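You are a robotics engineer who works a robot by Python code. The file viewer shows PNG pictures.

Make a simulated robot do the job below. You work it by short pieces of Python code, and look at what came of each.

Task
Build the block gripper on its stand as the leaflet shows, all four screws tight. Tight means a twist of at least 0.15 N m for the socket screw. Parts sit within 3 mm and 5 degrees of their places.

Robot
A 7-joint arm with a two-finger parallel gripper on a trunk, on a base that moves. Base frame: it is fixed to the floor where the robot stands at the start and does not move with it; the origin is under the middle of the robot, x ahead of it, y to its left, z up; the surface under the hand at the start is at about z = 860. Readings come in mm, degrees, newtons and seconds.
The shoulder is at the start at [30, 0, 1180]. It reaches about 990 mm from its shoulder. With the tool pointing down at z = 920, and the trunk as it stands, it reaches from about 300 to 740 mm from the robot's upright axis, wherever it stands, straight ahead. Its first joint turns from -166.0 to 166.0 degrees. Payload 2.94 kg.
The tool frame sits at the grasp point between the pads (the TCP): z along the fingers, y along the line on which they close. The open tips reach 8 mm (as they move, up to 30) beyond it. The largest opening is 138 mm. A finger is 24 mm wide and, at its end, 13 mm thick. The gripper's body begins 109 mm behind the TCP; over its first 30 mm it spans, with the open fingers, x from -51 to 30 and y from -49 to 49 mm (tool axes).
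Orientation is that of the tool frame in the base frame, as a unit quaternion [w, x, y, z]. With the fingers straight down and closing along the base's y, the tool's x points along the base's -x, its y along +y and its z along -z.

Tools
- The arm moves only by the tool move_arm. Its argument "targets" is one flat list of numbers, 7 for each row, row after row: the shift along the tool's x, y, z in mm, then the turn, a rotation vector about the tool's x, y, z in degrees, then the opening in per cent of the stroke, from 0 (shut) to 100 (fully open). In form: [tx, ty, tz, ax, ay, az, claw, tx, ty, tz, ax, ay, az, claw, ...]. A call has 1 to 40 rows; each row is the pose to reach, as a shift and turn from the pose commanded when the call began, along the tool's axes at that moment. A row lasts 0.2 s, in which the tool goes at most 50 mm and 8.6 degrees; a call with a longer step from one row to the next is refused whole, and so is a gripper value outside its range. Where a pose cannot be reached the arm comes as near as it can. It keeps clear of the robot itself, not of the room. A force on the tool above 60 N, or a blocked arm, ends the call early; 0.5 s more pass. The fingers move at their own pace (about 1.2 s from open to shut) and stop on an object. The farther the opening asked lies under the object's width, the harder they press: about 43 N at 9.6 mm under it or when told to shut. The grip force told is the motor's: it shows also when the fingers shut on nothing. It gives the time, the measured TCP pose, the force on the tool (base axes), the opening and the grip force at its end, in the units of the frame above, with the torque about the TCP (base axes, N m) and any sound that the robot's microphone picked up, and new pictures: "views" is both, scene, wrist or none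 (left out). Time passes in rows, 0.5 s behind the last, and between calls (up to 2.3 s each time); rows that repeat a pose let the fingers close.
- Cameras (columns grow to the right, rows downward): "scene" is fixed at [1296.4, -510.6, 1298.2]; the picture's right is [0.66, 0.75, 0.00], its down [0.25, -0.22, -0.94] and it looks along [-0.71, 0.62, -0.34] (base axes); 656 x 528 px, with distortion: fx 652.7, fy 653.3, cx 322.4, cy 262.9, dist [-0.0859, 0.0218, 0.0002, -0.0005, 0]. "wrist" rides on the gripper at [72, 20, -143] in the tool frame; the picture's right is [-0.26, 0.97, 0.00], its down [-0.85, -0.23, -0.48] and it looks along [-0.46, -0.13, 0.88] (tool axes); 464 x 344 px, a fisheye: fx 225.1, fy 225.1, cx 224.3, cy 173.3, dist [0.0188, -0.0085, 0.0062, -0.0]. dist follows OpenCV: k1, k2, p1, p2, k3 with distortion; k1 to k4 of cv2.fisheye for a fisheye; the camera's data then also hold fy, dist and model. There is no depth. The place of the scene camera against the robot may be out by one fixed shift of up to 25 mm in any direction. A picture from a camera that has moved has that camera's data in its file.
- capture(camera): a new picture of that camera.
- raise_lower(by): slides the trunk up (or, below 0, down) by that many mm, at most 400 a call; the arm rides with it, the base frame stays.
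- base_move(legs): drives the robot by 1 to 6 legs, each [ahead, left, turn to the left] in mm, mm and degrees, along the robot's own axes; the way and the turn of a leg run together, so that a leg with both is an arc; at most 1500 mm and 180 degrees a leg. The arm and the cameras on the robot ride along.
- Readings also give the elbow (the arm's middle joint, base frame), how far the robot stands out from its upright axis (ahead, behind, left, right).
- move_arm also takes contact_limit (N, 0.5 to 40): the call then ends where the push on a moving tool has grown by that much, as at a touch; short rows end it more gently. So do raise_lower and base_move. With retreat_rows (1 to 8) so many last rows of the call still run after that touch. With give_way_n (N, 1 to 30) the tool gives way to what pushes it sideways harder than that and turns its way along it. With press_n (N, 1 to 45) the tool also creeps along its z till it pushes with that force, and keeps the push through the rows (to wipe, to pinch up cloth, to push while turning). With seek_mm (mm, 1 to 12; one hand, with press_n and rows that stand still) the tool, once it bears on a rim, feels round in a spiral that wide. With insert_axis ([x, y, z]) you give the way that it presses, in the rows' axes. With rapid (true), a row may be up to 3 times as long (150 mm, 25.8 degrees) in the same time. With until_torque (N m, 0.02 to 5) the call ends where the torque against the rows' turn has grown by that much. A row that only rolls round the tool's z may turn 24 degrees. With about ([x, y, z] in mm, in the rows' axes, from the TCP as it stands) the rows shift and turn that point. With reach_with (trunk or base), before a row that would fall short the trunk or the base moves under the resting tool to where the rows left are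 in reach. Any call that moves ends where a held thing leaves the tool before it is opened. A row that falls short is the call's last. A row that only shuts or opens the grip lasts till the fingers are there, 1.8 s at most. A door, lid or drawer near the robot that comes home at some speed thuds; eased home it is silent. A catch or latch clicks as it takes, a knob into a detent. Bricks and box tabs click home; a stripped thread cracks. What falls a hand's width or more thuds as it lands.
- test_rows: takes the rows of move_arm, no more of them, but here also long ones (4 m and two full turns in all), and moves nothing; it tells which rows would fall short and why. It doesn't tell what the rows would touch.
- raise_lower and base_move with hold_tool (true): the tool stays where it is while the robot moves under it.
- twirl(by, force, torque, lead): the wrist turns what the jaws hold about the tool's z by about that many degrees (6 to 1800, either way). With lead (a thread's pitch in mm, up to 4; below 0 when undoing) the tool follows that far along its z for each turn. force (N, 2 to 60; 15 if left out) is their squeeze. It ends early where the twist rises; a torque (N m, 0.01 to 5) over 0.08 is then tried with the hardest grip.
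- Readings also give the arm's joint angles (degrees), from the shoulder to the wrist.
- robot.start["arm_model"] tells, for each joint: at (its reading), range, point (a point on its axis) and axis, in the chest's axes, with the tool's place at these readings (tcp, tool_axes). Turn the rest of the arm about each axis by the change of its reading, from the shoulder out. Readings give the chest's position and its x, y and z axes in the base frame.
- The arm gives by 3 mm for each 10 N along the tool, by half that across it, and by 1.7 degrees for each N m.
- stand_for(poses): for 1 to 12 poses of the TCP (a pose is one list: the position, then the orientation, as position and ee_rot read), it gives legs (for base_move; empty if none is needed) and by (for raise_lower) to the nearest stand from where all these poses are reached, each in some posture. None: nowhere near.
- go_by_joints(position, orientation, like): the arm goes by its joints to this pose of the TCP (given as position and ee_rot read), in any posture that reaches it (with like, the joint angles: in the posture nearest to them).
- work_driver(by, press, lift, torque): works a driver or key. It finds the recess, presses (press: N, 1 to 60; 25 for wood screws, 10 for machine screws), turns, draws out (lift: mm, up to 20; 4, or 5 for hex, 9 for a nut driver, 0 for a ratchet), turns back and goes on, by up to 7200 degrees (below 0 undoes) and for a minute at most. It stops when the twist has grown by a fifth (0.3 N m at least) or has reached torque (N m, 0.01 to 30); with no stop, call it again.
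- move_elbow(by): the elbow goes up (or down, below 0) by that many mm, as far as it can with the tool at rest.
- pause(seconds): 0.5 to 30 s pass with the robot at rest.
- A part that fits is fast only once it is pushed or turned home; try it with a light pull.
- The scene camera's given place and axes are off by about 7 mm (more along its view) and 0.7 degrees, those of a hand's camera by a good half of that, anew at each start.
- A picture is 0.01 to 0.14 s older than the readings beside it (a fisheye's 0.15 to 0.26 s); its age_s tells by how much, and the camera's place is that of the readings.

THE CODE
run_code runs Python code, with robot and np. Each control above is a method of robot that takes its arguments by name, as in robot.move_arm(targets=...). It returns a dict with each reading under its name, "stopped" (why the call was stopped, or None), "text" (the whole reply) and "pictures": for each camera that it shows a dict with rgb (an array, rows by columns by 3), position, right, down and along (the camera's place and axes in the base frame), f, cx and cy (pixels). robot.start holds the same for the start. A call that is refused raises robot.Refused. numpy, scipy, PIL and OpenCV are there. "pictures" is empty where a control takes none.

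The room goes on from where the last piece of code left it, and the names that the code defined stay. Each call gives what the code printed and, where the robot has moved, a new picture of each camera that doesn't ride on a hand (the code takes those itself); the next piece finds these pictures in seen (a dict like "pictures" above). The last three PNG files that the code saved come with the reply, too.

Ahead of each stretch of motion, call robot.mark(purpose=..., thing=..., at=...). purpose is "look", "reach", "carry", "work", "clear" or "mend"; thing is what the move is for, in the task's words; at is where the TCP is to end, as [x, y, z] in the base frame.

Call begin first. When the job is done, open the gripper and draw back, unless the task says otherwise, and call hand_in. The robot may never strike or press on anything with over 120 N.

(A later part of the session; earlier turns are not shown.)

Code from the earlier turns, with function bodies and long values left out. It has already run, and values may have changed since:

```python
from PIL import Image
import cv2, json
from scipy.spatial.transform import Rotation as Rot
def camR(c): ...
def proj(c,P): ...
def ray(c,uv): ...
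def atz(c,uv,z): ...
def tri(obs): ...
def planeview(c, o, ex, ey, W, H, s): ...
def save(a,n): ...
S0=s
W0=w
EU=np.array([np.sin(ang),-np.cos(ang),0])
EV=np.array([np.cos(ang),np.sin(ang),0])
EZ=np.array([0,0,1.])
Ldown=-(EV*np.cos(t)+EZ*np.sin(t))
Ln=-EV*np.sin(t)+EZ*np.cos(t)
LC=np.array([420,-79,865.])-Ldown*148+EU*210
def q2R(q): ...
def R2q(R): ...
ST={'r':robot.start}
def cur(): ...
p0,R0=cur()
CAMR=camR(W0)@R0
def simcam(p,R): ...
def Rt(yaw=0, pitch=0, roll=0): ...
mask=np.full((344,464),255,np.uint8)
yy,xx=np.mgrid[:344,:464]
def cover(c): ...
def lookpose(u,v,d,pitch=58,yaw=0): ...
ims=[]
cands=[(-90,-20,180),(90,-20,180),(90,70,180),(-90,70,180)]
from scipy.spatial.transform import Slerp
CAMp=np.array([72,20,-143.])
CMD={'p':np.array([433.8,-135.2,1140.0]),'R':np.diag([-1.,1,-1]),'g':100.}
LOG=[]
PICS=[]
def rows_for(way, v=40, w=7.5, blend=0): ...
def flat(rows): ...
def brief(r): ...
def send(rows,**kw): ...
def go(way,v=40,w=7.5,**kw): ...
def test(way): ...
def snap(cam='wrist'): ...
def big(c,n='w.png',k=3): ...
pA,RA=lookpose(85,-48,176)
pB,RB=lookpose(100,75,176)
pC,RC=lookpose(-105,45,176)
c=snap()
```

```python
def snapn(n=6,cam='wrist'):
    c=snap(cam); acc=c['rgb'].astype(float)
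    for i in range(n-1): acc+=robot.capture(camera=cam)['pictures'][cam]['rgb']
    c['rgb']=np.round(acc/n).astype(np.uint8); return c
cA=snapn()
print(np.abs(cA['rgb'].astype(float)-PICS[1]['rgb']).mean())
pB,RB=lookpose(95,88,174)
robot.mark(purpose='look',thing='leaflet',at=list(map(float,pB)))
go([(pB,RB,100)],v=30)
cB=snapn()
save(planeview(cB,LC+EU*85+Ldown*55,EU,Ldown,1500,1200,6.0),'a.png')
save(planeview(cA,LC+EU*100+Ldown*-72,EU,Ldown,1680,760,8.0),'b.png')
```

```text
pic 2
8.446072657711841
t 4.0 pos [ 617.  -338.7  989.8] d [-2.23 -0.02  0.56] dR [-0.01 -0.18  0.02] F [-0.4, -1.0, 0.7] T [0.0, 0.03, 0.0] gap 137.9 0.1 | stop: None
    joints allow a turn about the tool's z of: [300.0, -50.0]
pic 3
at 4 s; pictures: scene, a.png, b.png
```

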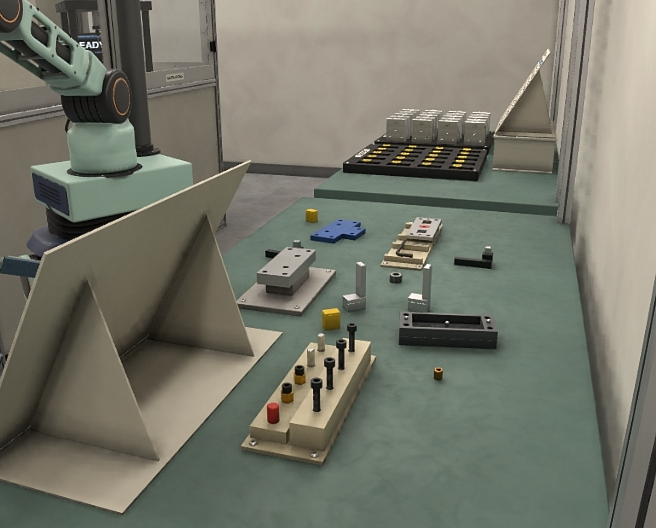

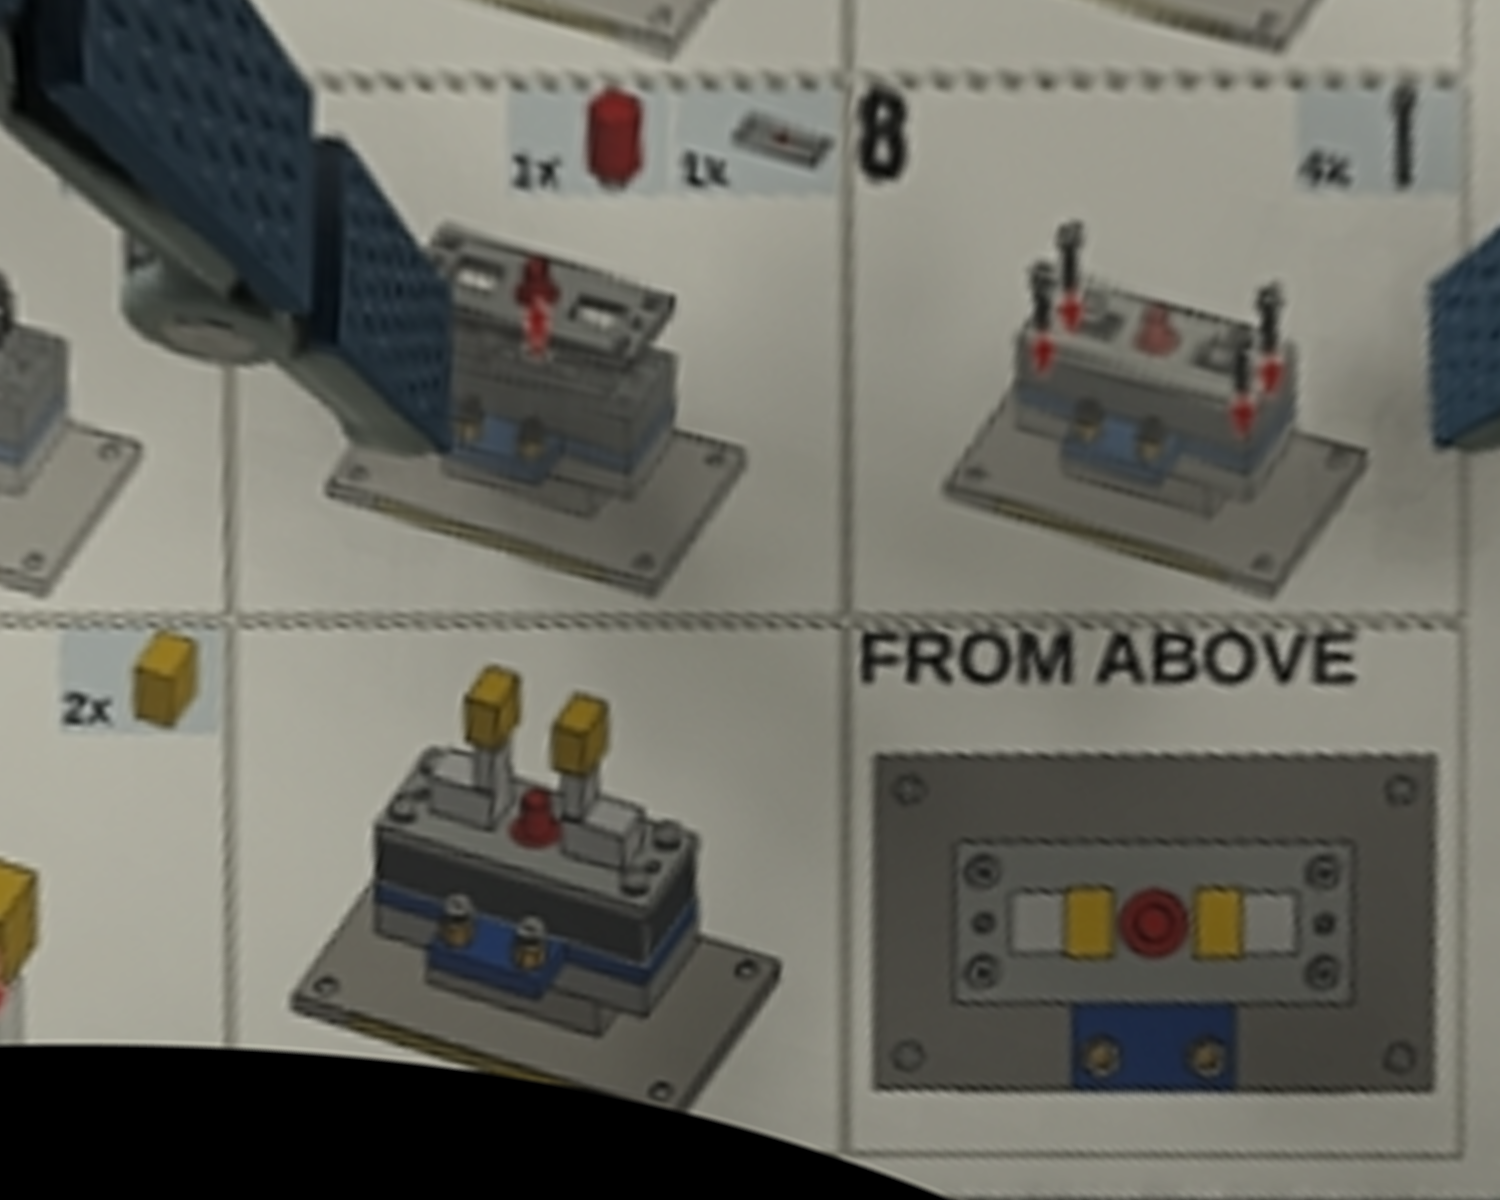

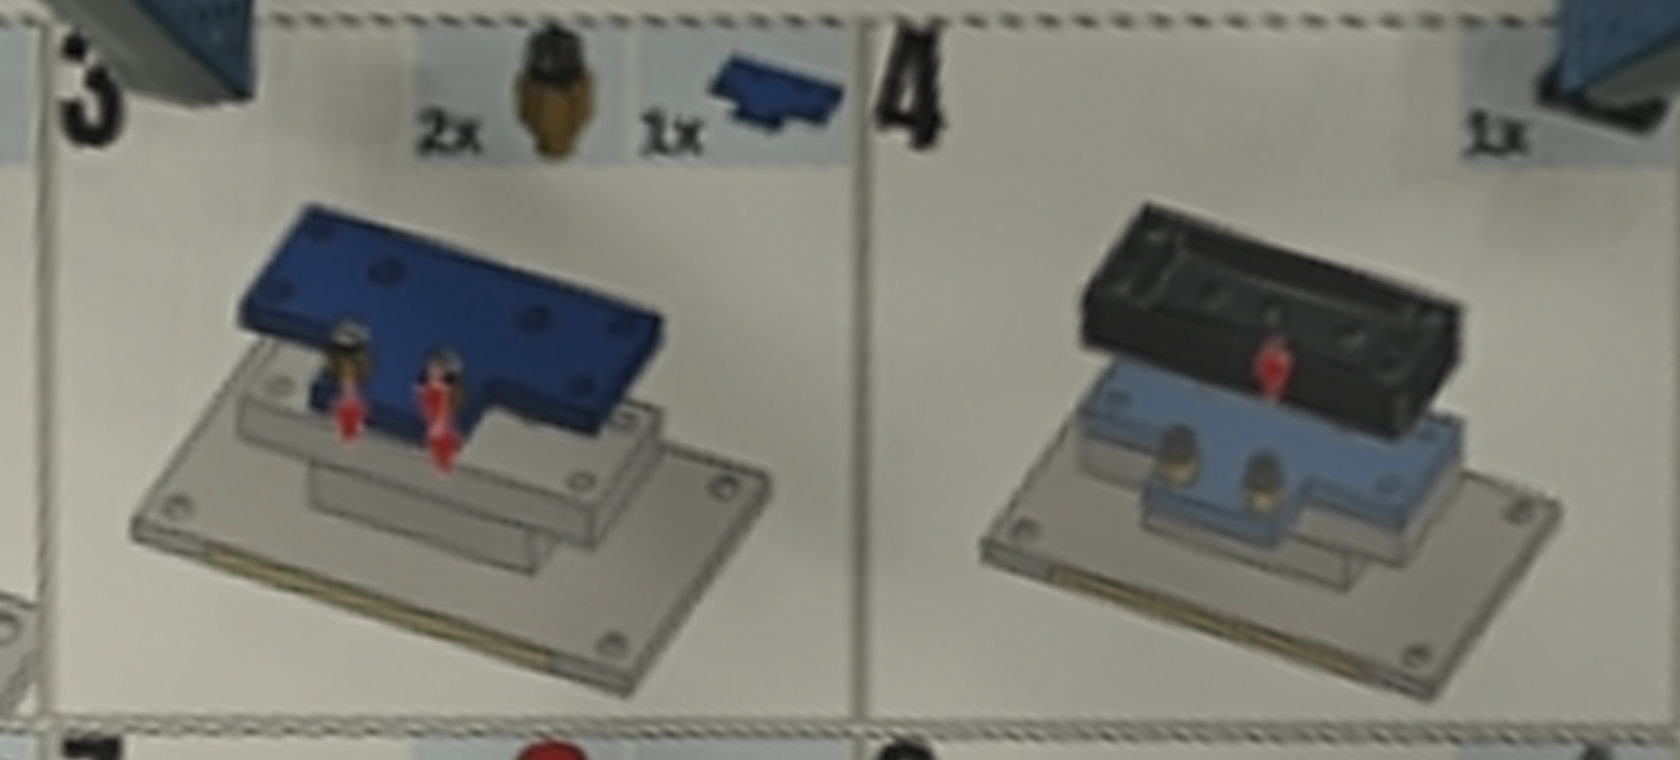

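```python
pC,RC=lookpose(-98,48,170)
robot.mark(purpose='look',thing='leaflet',at=list(map(float,pC)))
go([(pC,RC,100)],v=40)
cC=snapn()
save(planeview(cC,LC+EU*-100+Ldown*40,EU,Ldown,1680,1200,8.0),'a.png')
big(cC)
```

```text
t 5.4 pos [ 537.2 -157.7 1024.4] d [-3.68  3.04  2.52] dR [-0.29 -0.04 -0.53] F [-0.5, 1.5, 0.7] T [0.02, 0.0, 0.02] gap 137.9 0.0 | stop: None
    joints allow a turn about the tool's z of: [320.0, -20.0]
pic 4
at 5 s; pictures: scene, a.png, w.png
```

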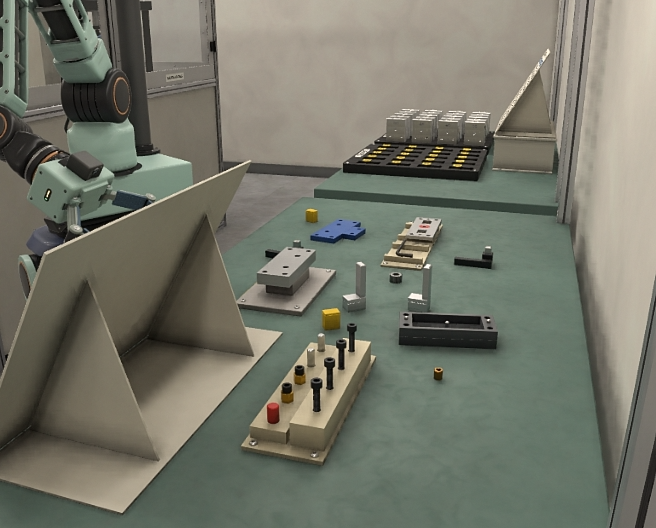

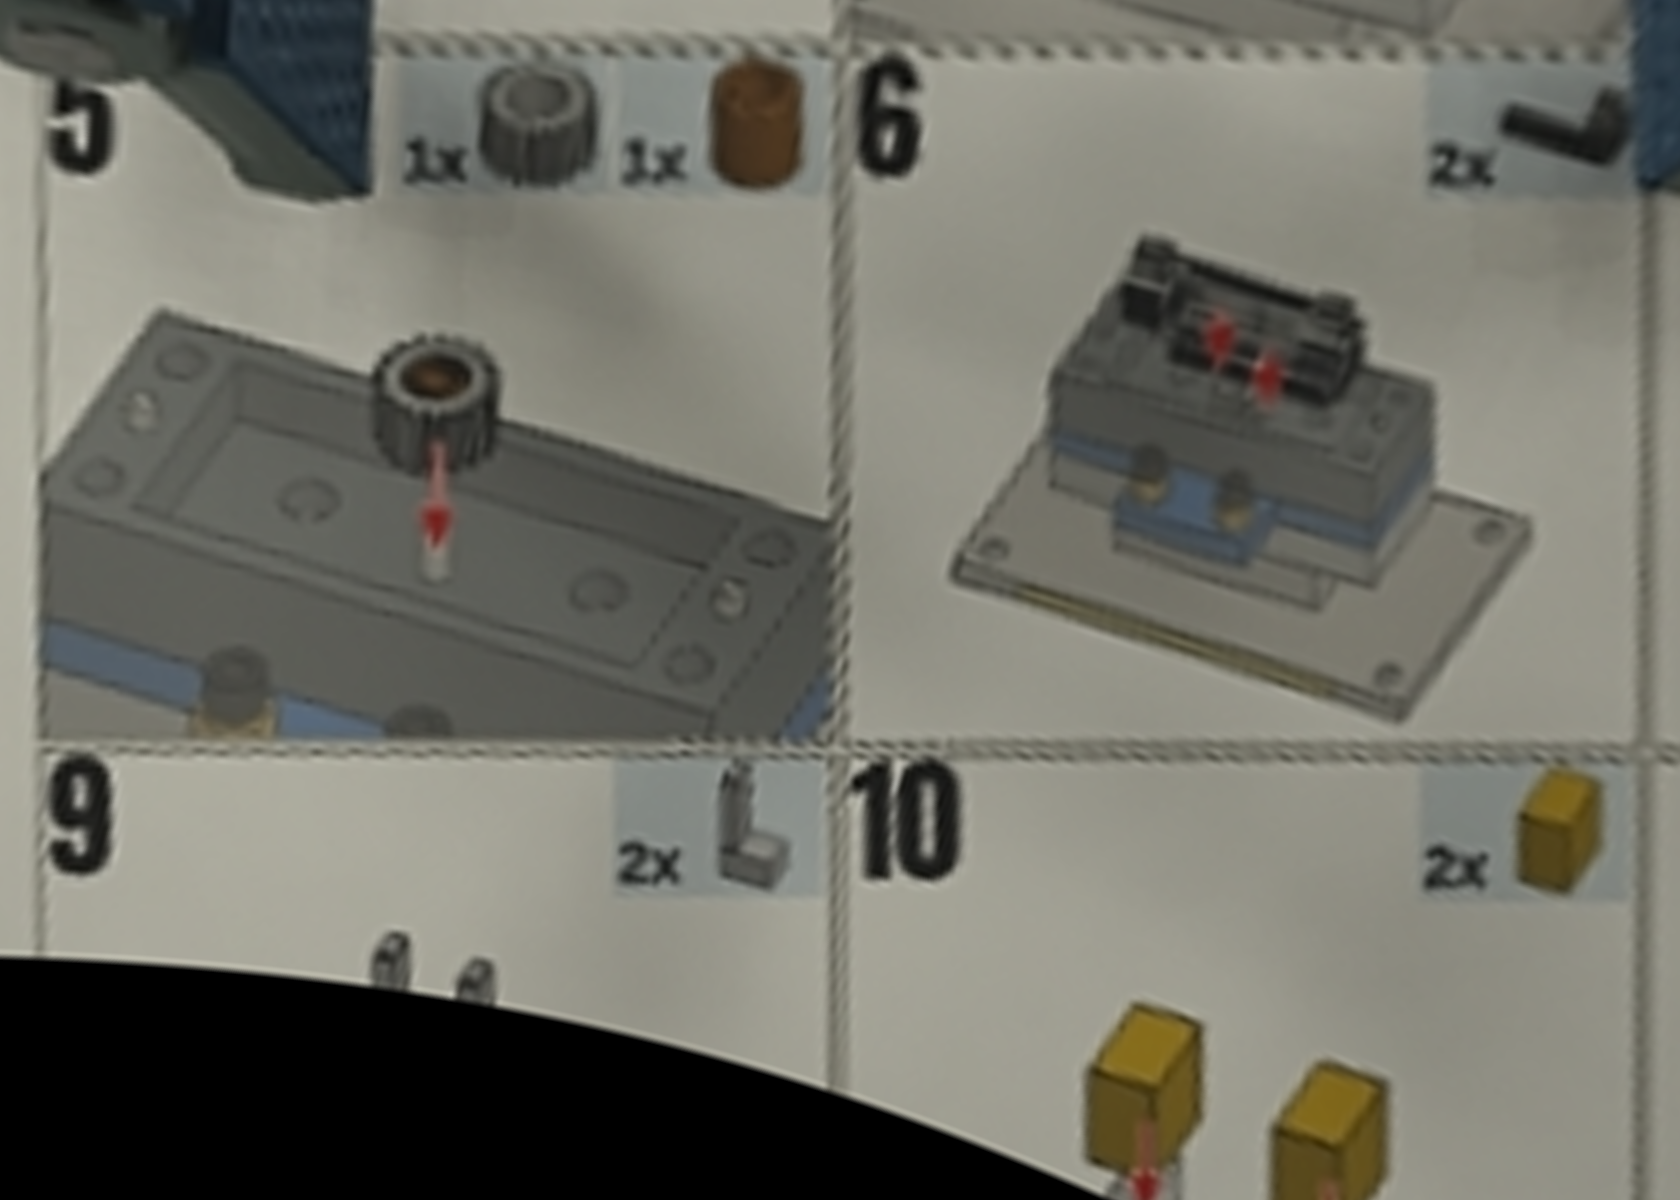

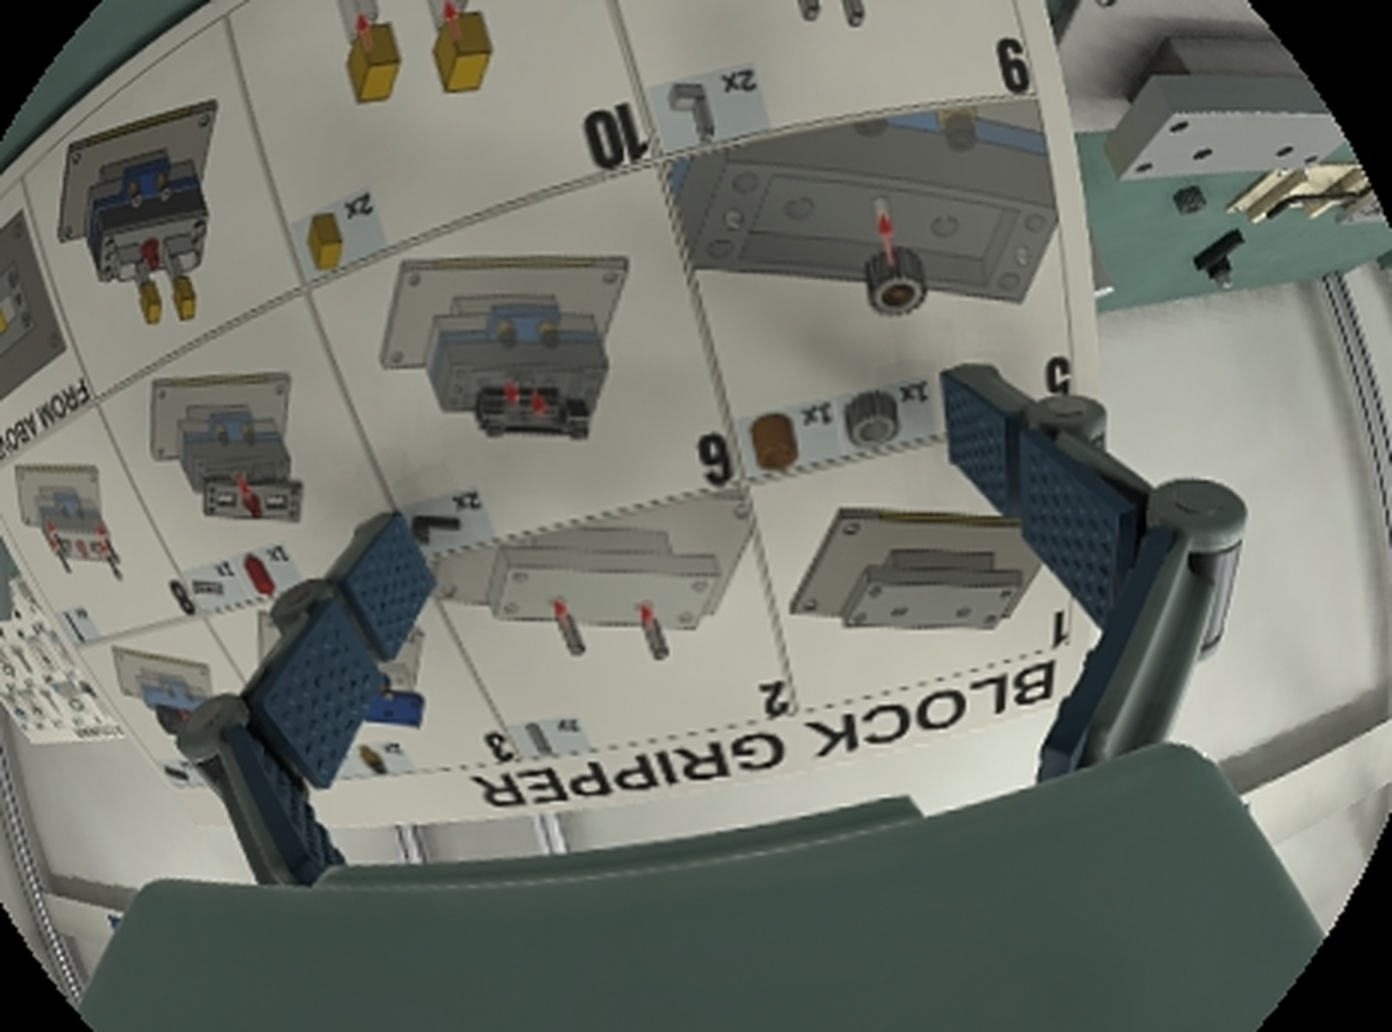

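```python
for c in (cA,cB,cC):
    p,R=c['cmd']; print(c['position']-(p+R@CAMp), c['meas'][0]-p)
r=robot.capture(camera='wrist'); print({k:v for k,v in r.items() if k not in('pictures',)})
print(ST['r']['joint angles'],ST['r']['elbow'],ST['r']['stands out'],ST['r']['chest position'])
S1=snapn(6,'scene')
k=4;im=cv2.resize(S1['rgb'][120:400,0:300],None,fx=k,fy=k,interpolation=cv2.INTER_CUBIC)
for z in range(500,1101,100):
    for rad,col in((150,(255,0,0)),):
        th=np.linspace(0,2*np.pi,60);P=np.stack([rad*np.cos(th),rad*np.sin(th),np.full(60,z)],1)
        uv=(proj(S1,P)+0.5-[0,120])*k
        cv2.polylines(im,[uv.astype(np.int32)],True,col,1)
        cv2.putText(im,str(z),tuple(((proj(S1,[0,0,z])-[0,120])*k).astype(int).tolist()),0,0.6,(255,255,0),1)
save(im,'a.png')
for uv in [(622/3,35/3),(760/3,5/3),(590/3,20/3)]:
    print([atz(W0,uv,z) for z in (0,100,300,600,800)])
print(atz(W0,[(400/3,508/3),(640/3,225/3),(885/3,5/3)],860)@np.stack([EU,EV],1))
Image.fromarray(W0['rgb']).crop((160,0,300,70)).resize((1120,560),Image.LANCZOS).save('b.png')
```

```text
[0.18 0.34 0.76] [ 1.49 -0.66  0.78]
[-2.84  0.27  0.24] [-2.23 -0.02  0.56]
[-1.88  5.44  1.7 ] [-3.68  3.04  2.52]
{'stopped': None, 'text': 'taken', 'taken': ''}
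[49.3, 32.8, 9.4, 120.5, 87.5, 49.0, -147.7] [181.9, -168.3, 1464.6] [592.0, 283.0, 283.0, 332.0] [0.3, -1.2, 1180.5]
pic 5
[array([  64.63, -130.13,    0.  ]), array([  87.79, -129.04,  100.  ]), array([ 134.09, -126.85,  300.  ]), array([ 203.55, -123.57,  600.  ]), array([ 249.86, -121.38,  800.  ])]
[array([ 68.86, 122.45,   0.  ]), array([ 91.69, 103.85, 100.  ]), array([137.34,  66.65, 300.  ]), array([205.81,  10.85, 600.  ]), array([251.45, -26.34, 800.  ])]
[array([  18.82, -176.74,    0.  ]), array([  45.54, -172.01,  100.  ]), array([  99.  , -162.56,  300.  ]), array([ 179.17, -148.37,  600.  ]), array([ 232.62, -138.92,  800.  ])]
[[583.12 258.01]
 [317.02 254.95]
 [108.91 257.81]]
at 5 s; pictures: a.png, b.png
```

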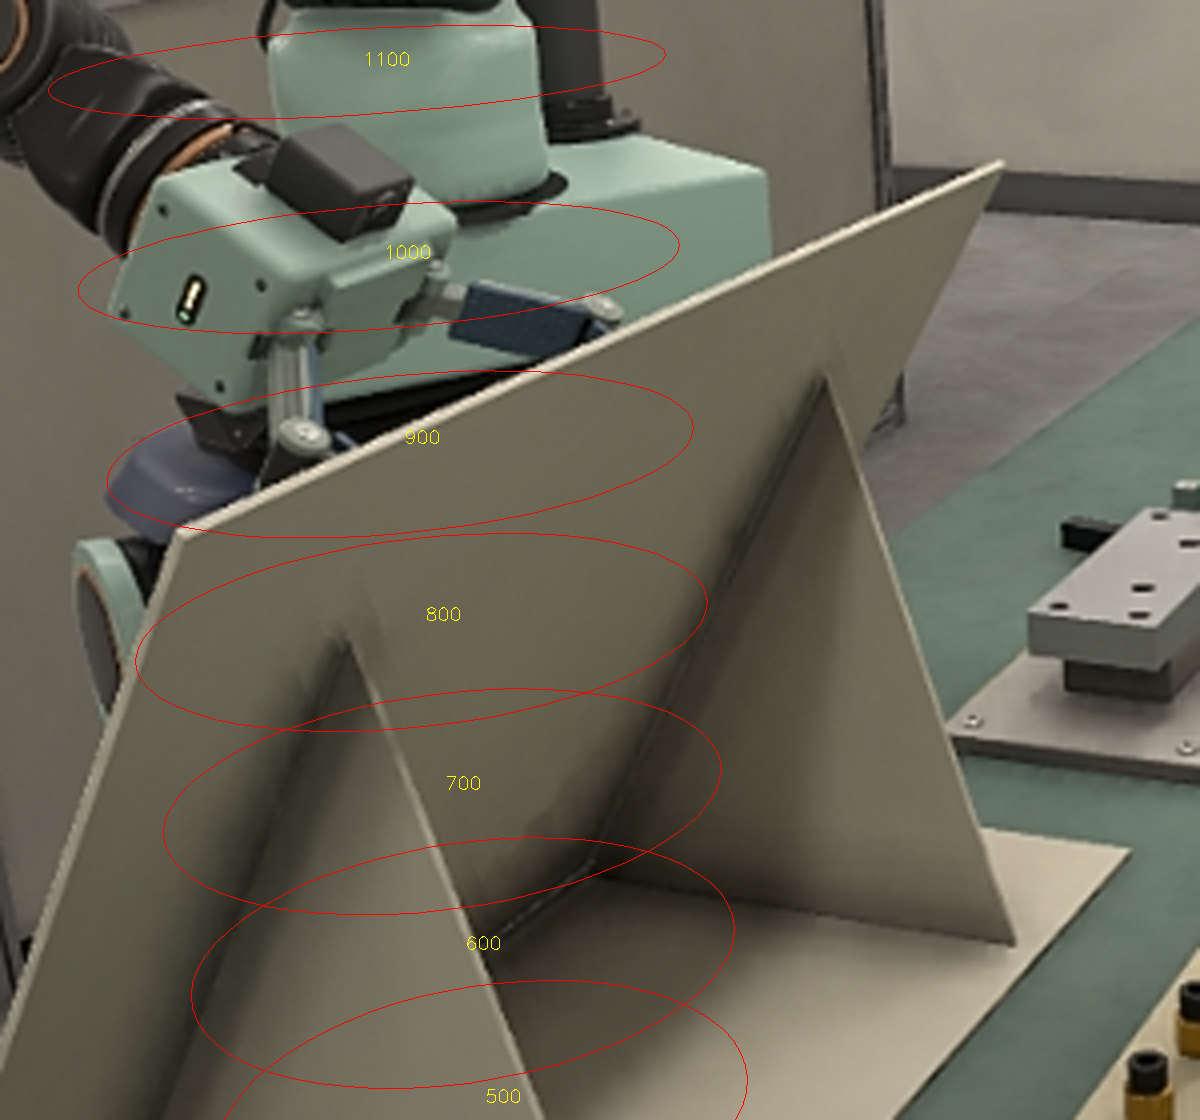

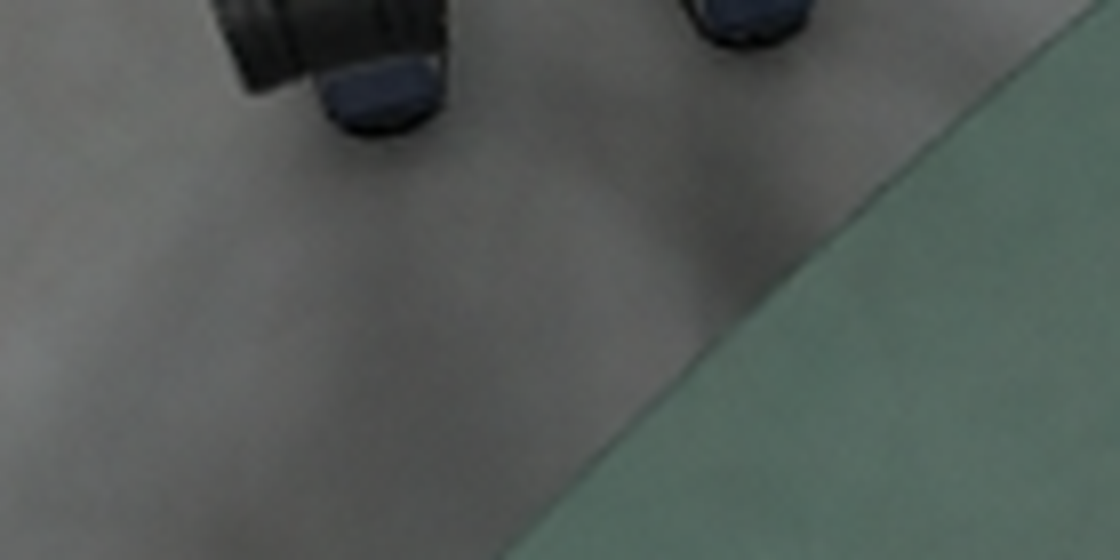

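```python
def aty(c,uv,y):
    d=ray(c,uv)[0]; return c['position']+d*(y-c['position'][1])/d[1]
for n,uv in dict(fr=(68,182),fl=(192,163),rr=(31,165),j1=(103,168)).items(): print(n,atz(S0,uv,1038))
for n,uv in dict(hip=(25,275),blue=(27,243),bluec=(46,243),bel=(47,222)).items(): print(n,[aty(S0,uv,y) for y in(-100,-130,-160)])
B=np.stack([EU,EV,EZ],1)
def W(u,v,z): return B@np.array([u,v,z],float)
def U(p): return np.asarray(p)@B
s4=lambda x,y:(220+(x+.5)/4-.5,190+(y+.5)/4-.5)
est=dict(dowel1=((405,640),885),dowel2=((365,700),885),fit1=((320,770),885),fit2=((268,845),885),cap=((212,925),885),s1=((526,642),897),s4=((387,880),897),bush=((873,755),862),pinion=((704,365),862),rack2=((1020,305),862),housing=((910,600),872),pad1=((367,125),862),pad2=((445,550),862),blue=((470,160),868),cover=((818,147),885),stand=((268,283),920))
poses=[]
for n,(xy,z) in est.items():
    p=atz(S0,s4(*xy),z); print(n,U(p)); 
    if n in('cap','s4','bush','rack2','housing','pad1','cover','stand','blue'): poses.append(list(map(float,p+[0,0,10]))+list(map(float,R2q(Rt(0)))))
print(robot.stand_for(poses=poses)['text'])
```

```text
fr [ 107.14  -94.87 1038.  ]
fl [ 106.64  168.6  1038.  ]
rr [-111.48  -92.25 1038.  ]
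j1 [  27.63    7.73 1038.  ]
hip [array([-258.98, -100.  ,  751.15]), array([-145.34, -130.  ,  791.12]), array([ -31.7 , -160.  ,  831.09])]
blue [array([-199.67, -100.  ,  846.28]), array([ -90.36, -130.  ,  879.3 ]), array([  18.95, -160.  ,  912.32])]
bluec [array([ -59.04, -100.  ,  880.45]), array([  40.  , -130.  ,  910.97]), array([ 139.03, -160.  ,  941.49])]
bel [array([ -32.25, -100.  ,  932.22]), array([  64.83, -130.  ,  958.96]), array([ 161.9, -160. ,  985.7])]
dowel1 [340.12 602.43 885.  ]
dowel2 [384.67 603.35 885.  ]
fit1 [431.77 604.82 885.  ]
fit2 [477.77 605.2  885.  ]
cap [522.16 605.43 885.  ]
s1 [351.11 648.43 897.  ]
s4 [502.63 650.8  897.  ]
bush [328.73 762.78 862.  ]
pinion [ -5.14 633.45 862.  ]
rack2 [-133.18  764.54  862.  ]
housing [229.38 760.41 872.  ]
pad1 [-334.01  355.6   862.  ]
pad2 [220.91 579.43 862.  ]
blue [-264.44  441.77  868.  ]
cover [-295.52  635.14  885.  ]
stand [104.54 461.99 920.  ]
legs: [[300.0, 0.0, 0.0], [0.0, 0.0, 30.0]]
by: -300.0
at 5 s; pictures: scene
```

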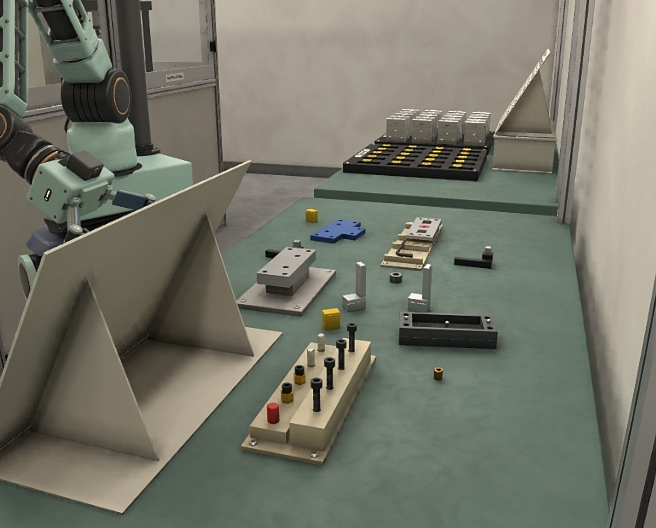

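```python
Rd=np.diag([-1.,1,-1])
pmid=CMD['p']+Ln*70+[0,0,20]
Rmid=Slerp([0,1],Rot.from_matrix([CMD['R'],Rd]))(0.3).as_matrix()
way=[(pmid,Rmid,100),([400,0,1100],Rd,100)]
test(way)
robot.mark(purpose='reach',thing='dowel pin',at=list(map(float,W(100,485,1100))))
go(way)
print(ST['r']['joint angles'])
c=snapn(); big(c)
```

```text
every row is in reach
t 7.8 pos [ 401.4    0.4 1100.2] d [1.4 0.4 0.2] dR [-0.34 -0.11 -0.23] F [0.3, 0.6, 0.0] T [0.01, -0.01, 0.03] gap 137.9 0.1 | stop: None
    joints allow a turn about the tool's z of: [170.0, -170.0]
[8.2, 4.3, 8.8, 119.2, -1.2, 56.4, 1.5]
pic 6
at 8 s; pictures: scene, w.png
```

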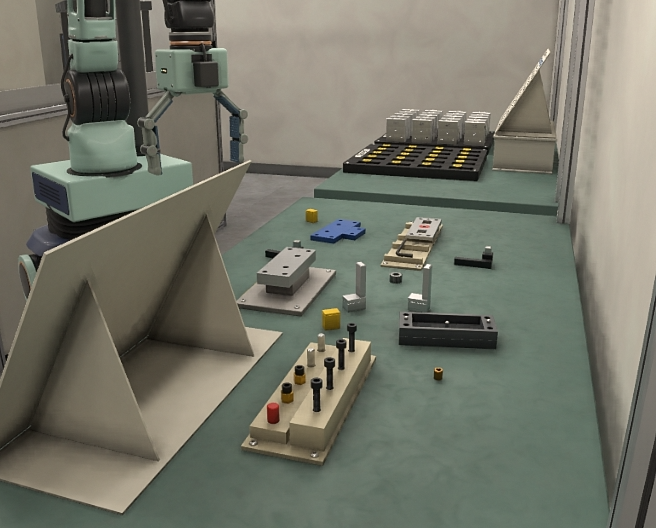

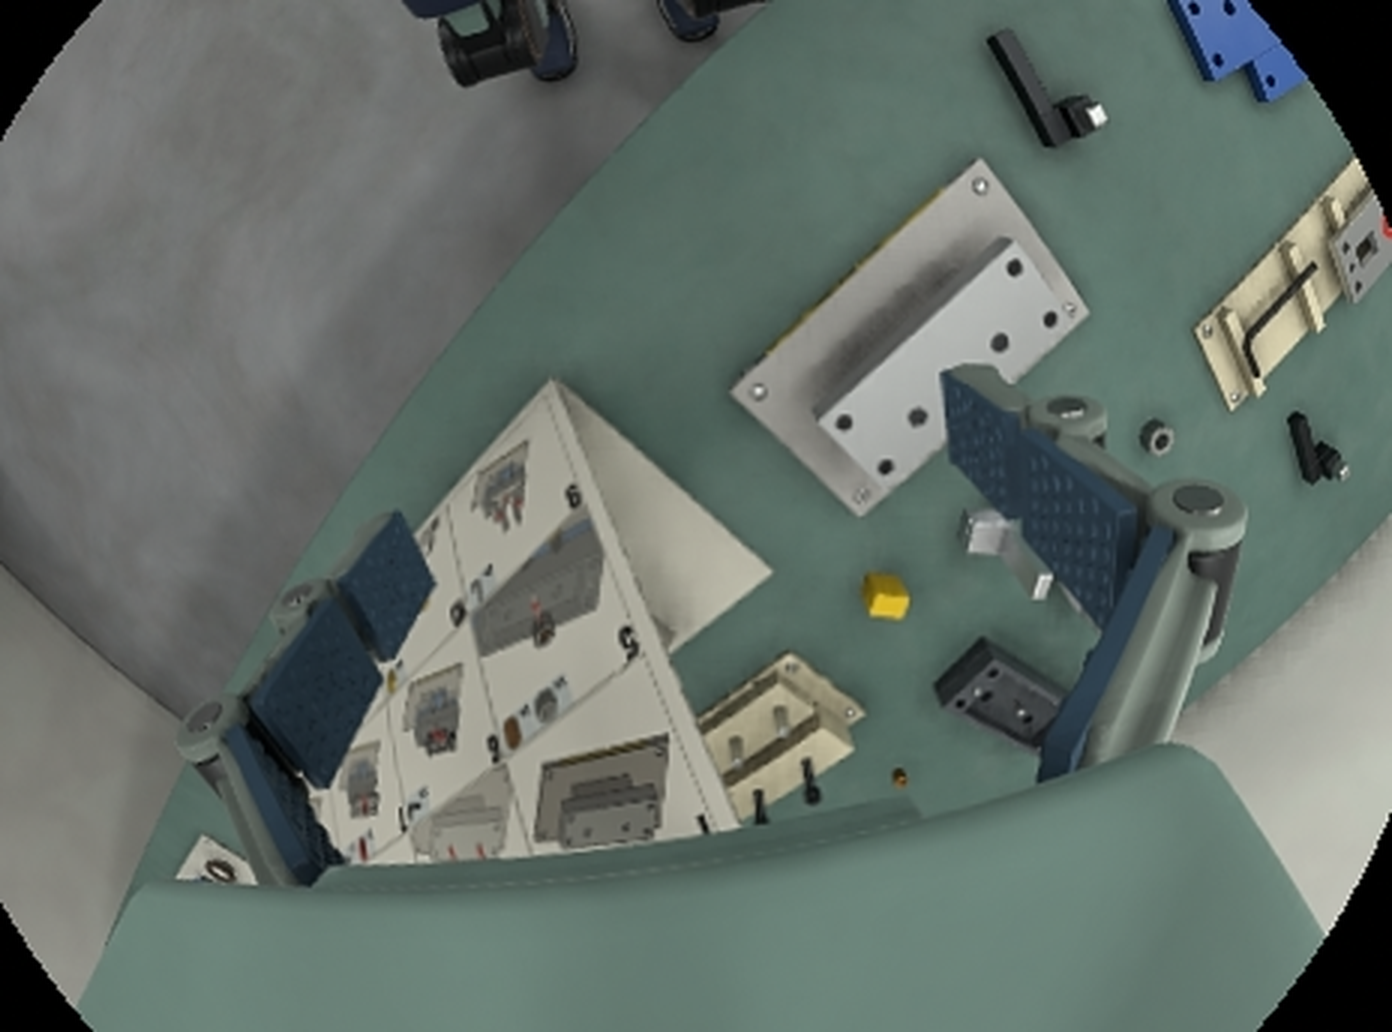

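```python
c6=PICS[6]
print(tri([(W0,(573/3,34/3)),(c6,(460/3,85/3))]))
print(tri([(W0,(625/3,50/3)),(c6,(555/3,80/3))]))
print([atz(c6,(430/3,17/3),z) for z in (700,800,900)])
im=np.hstack([c6['rgb'][0:110,100:290]]).astype(float)
im=np.clip((im/255)**0.7*255,0,255).astype(np.uint8)
save(cv2.resize(im,None,fx=7,fy=7,interpolation=cv2.INTER_CUBIC),'a.png')
im=np.vstack([cA['rgb'][0:172,0:232],cB['rgb'][0:172,0:232]])
save(cv2.resize(np.clip((im/255.)**0.6*255,0,255).astype(np.uint8),None,fx=4,fy=4,interpolation=cv2.INTER_CUBIC),'b.png')
```

```text
(array([ 145.85, -179.21,  451.4 ]), [array([-0.4, -1.1]), array([0.5, 1.1])])
(array([  87.03, -132.74,  -19.3 ]), [array([-0.1, -0.5]), array([0.1, 0.5])])
[array([ 135.32, -122.98,  700.  ]), array([171.09, -96.28, 800.  ]), array([206.86, -69.59, 900.  ])]
at 8 s; pictures: a.png, b.png
```

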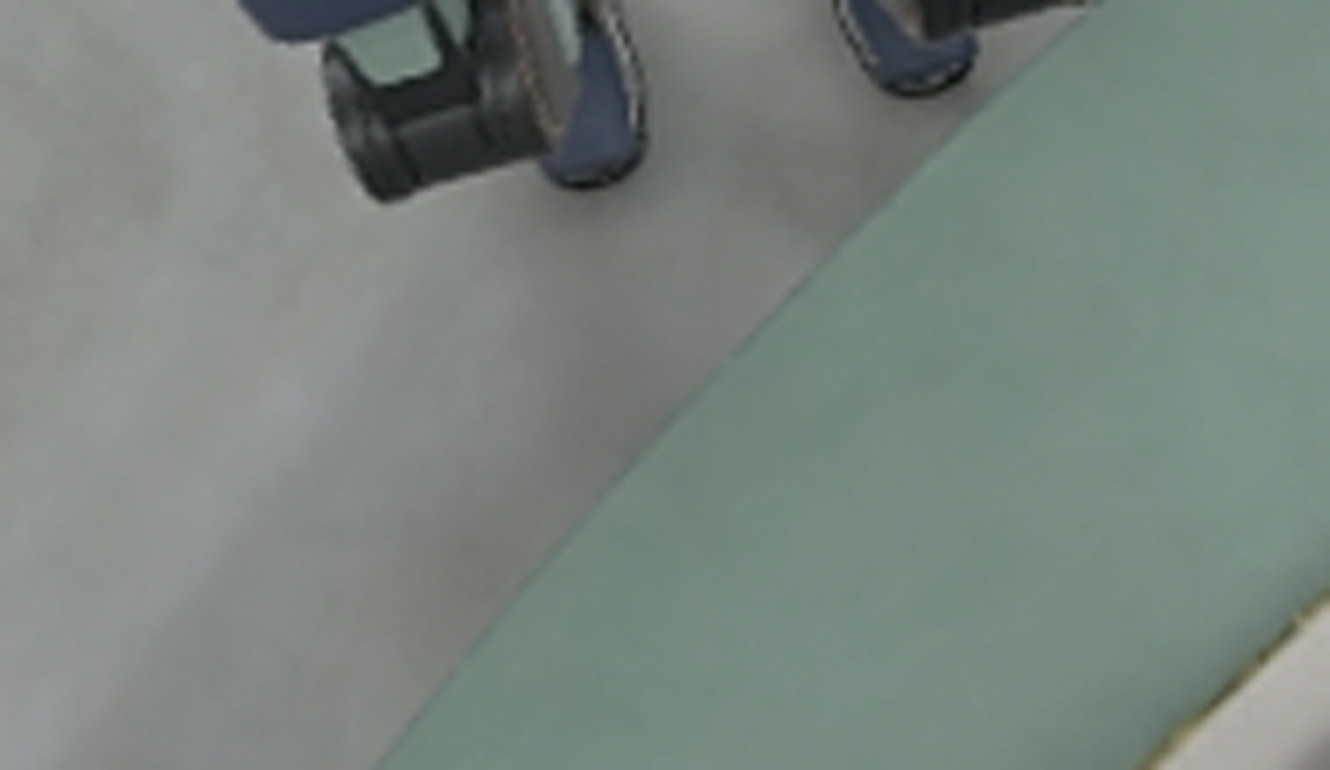

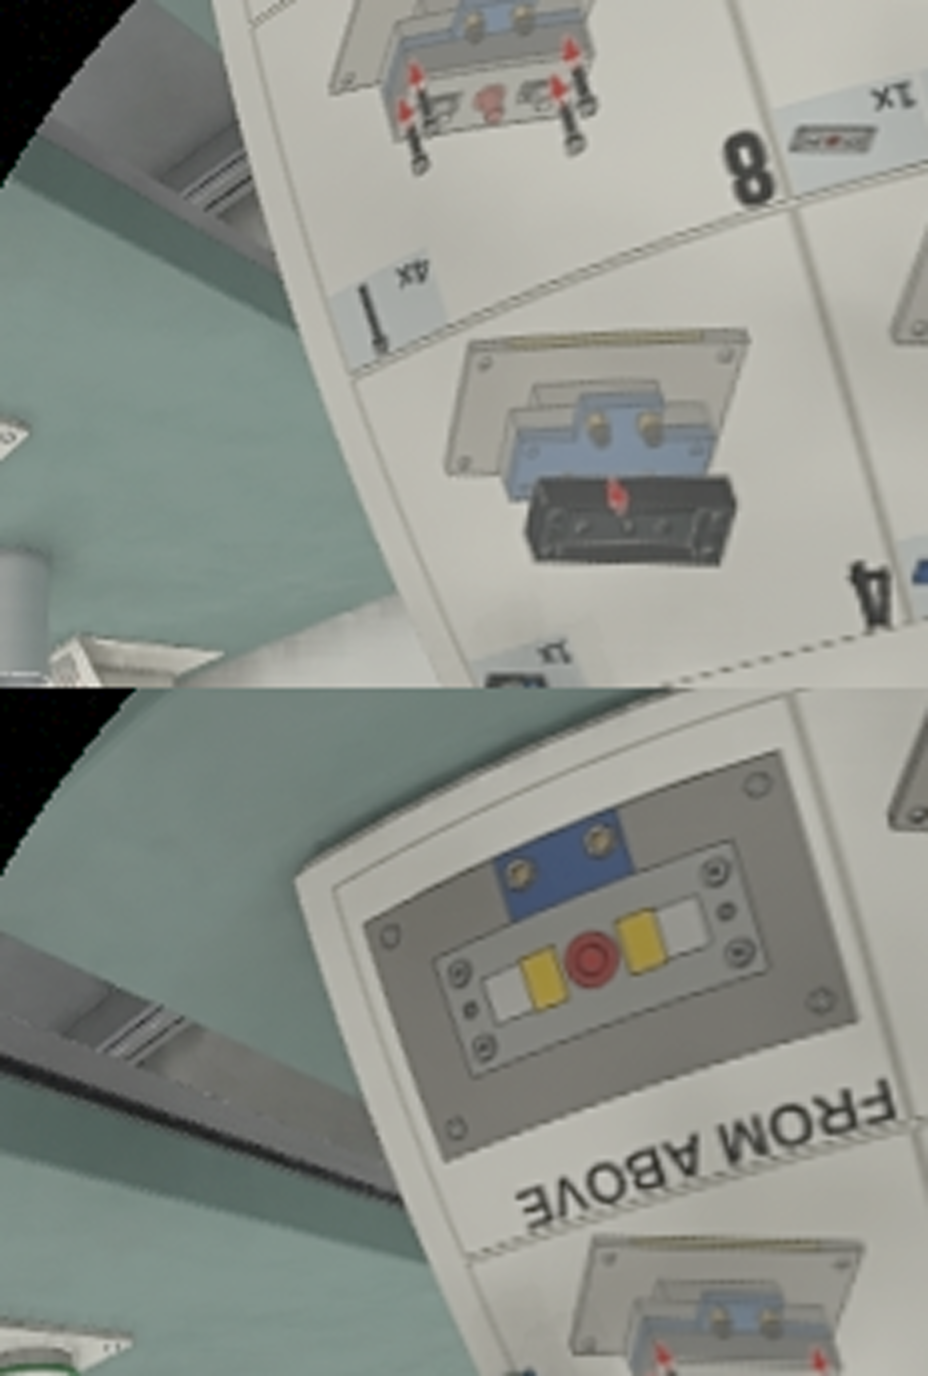

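```python
r=robot.base_move(legs=[[109.6,-74.8,30.7]]); ST['r']=r
print(r['text'])
CMD['p'],CMD['R']=cur()
print(U(CMD['p']))
c=snapn(); big(c)
print(c['position']-(CMD['p']+CMD['R']@CAMp))
```

```text
clock: 9.8
position: [469.0, 163.3, 1099.6]
ee_rot: [0.001, -0.269, 0.963, -0.001]
force: [0.6, 0.3, -0.4]
torque: [0.02, -0.01, 0.01]
finger_gap: 137.9
grip_force: 0.0
joint angles: [8.3, 4.3, 8.7, 119.4, -0.9, 56.4, 1.0]
elbow: [207.8, 1.1, 1536.8]
trunk travel left (down, up): [-400.0, 53.0]
robot x, y, heading: [126.2, -45.2, 31.0]
stands out: [452.0, 283.0, 283.0, 283.0]
chest position: [126.8, -43.8, 1179.5]
chest axes: [[0.855, 0.5186, 0.0002], [-0.5186, 0.855, -0.0001], [-0.0002, 0.0, 1.0]]
[  99.03  486.64 1099.6 ]
pic 7
[ 0.59  0.51 -0.45]
at 10 s; pictures: scene, w.png
```

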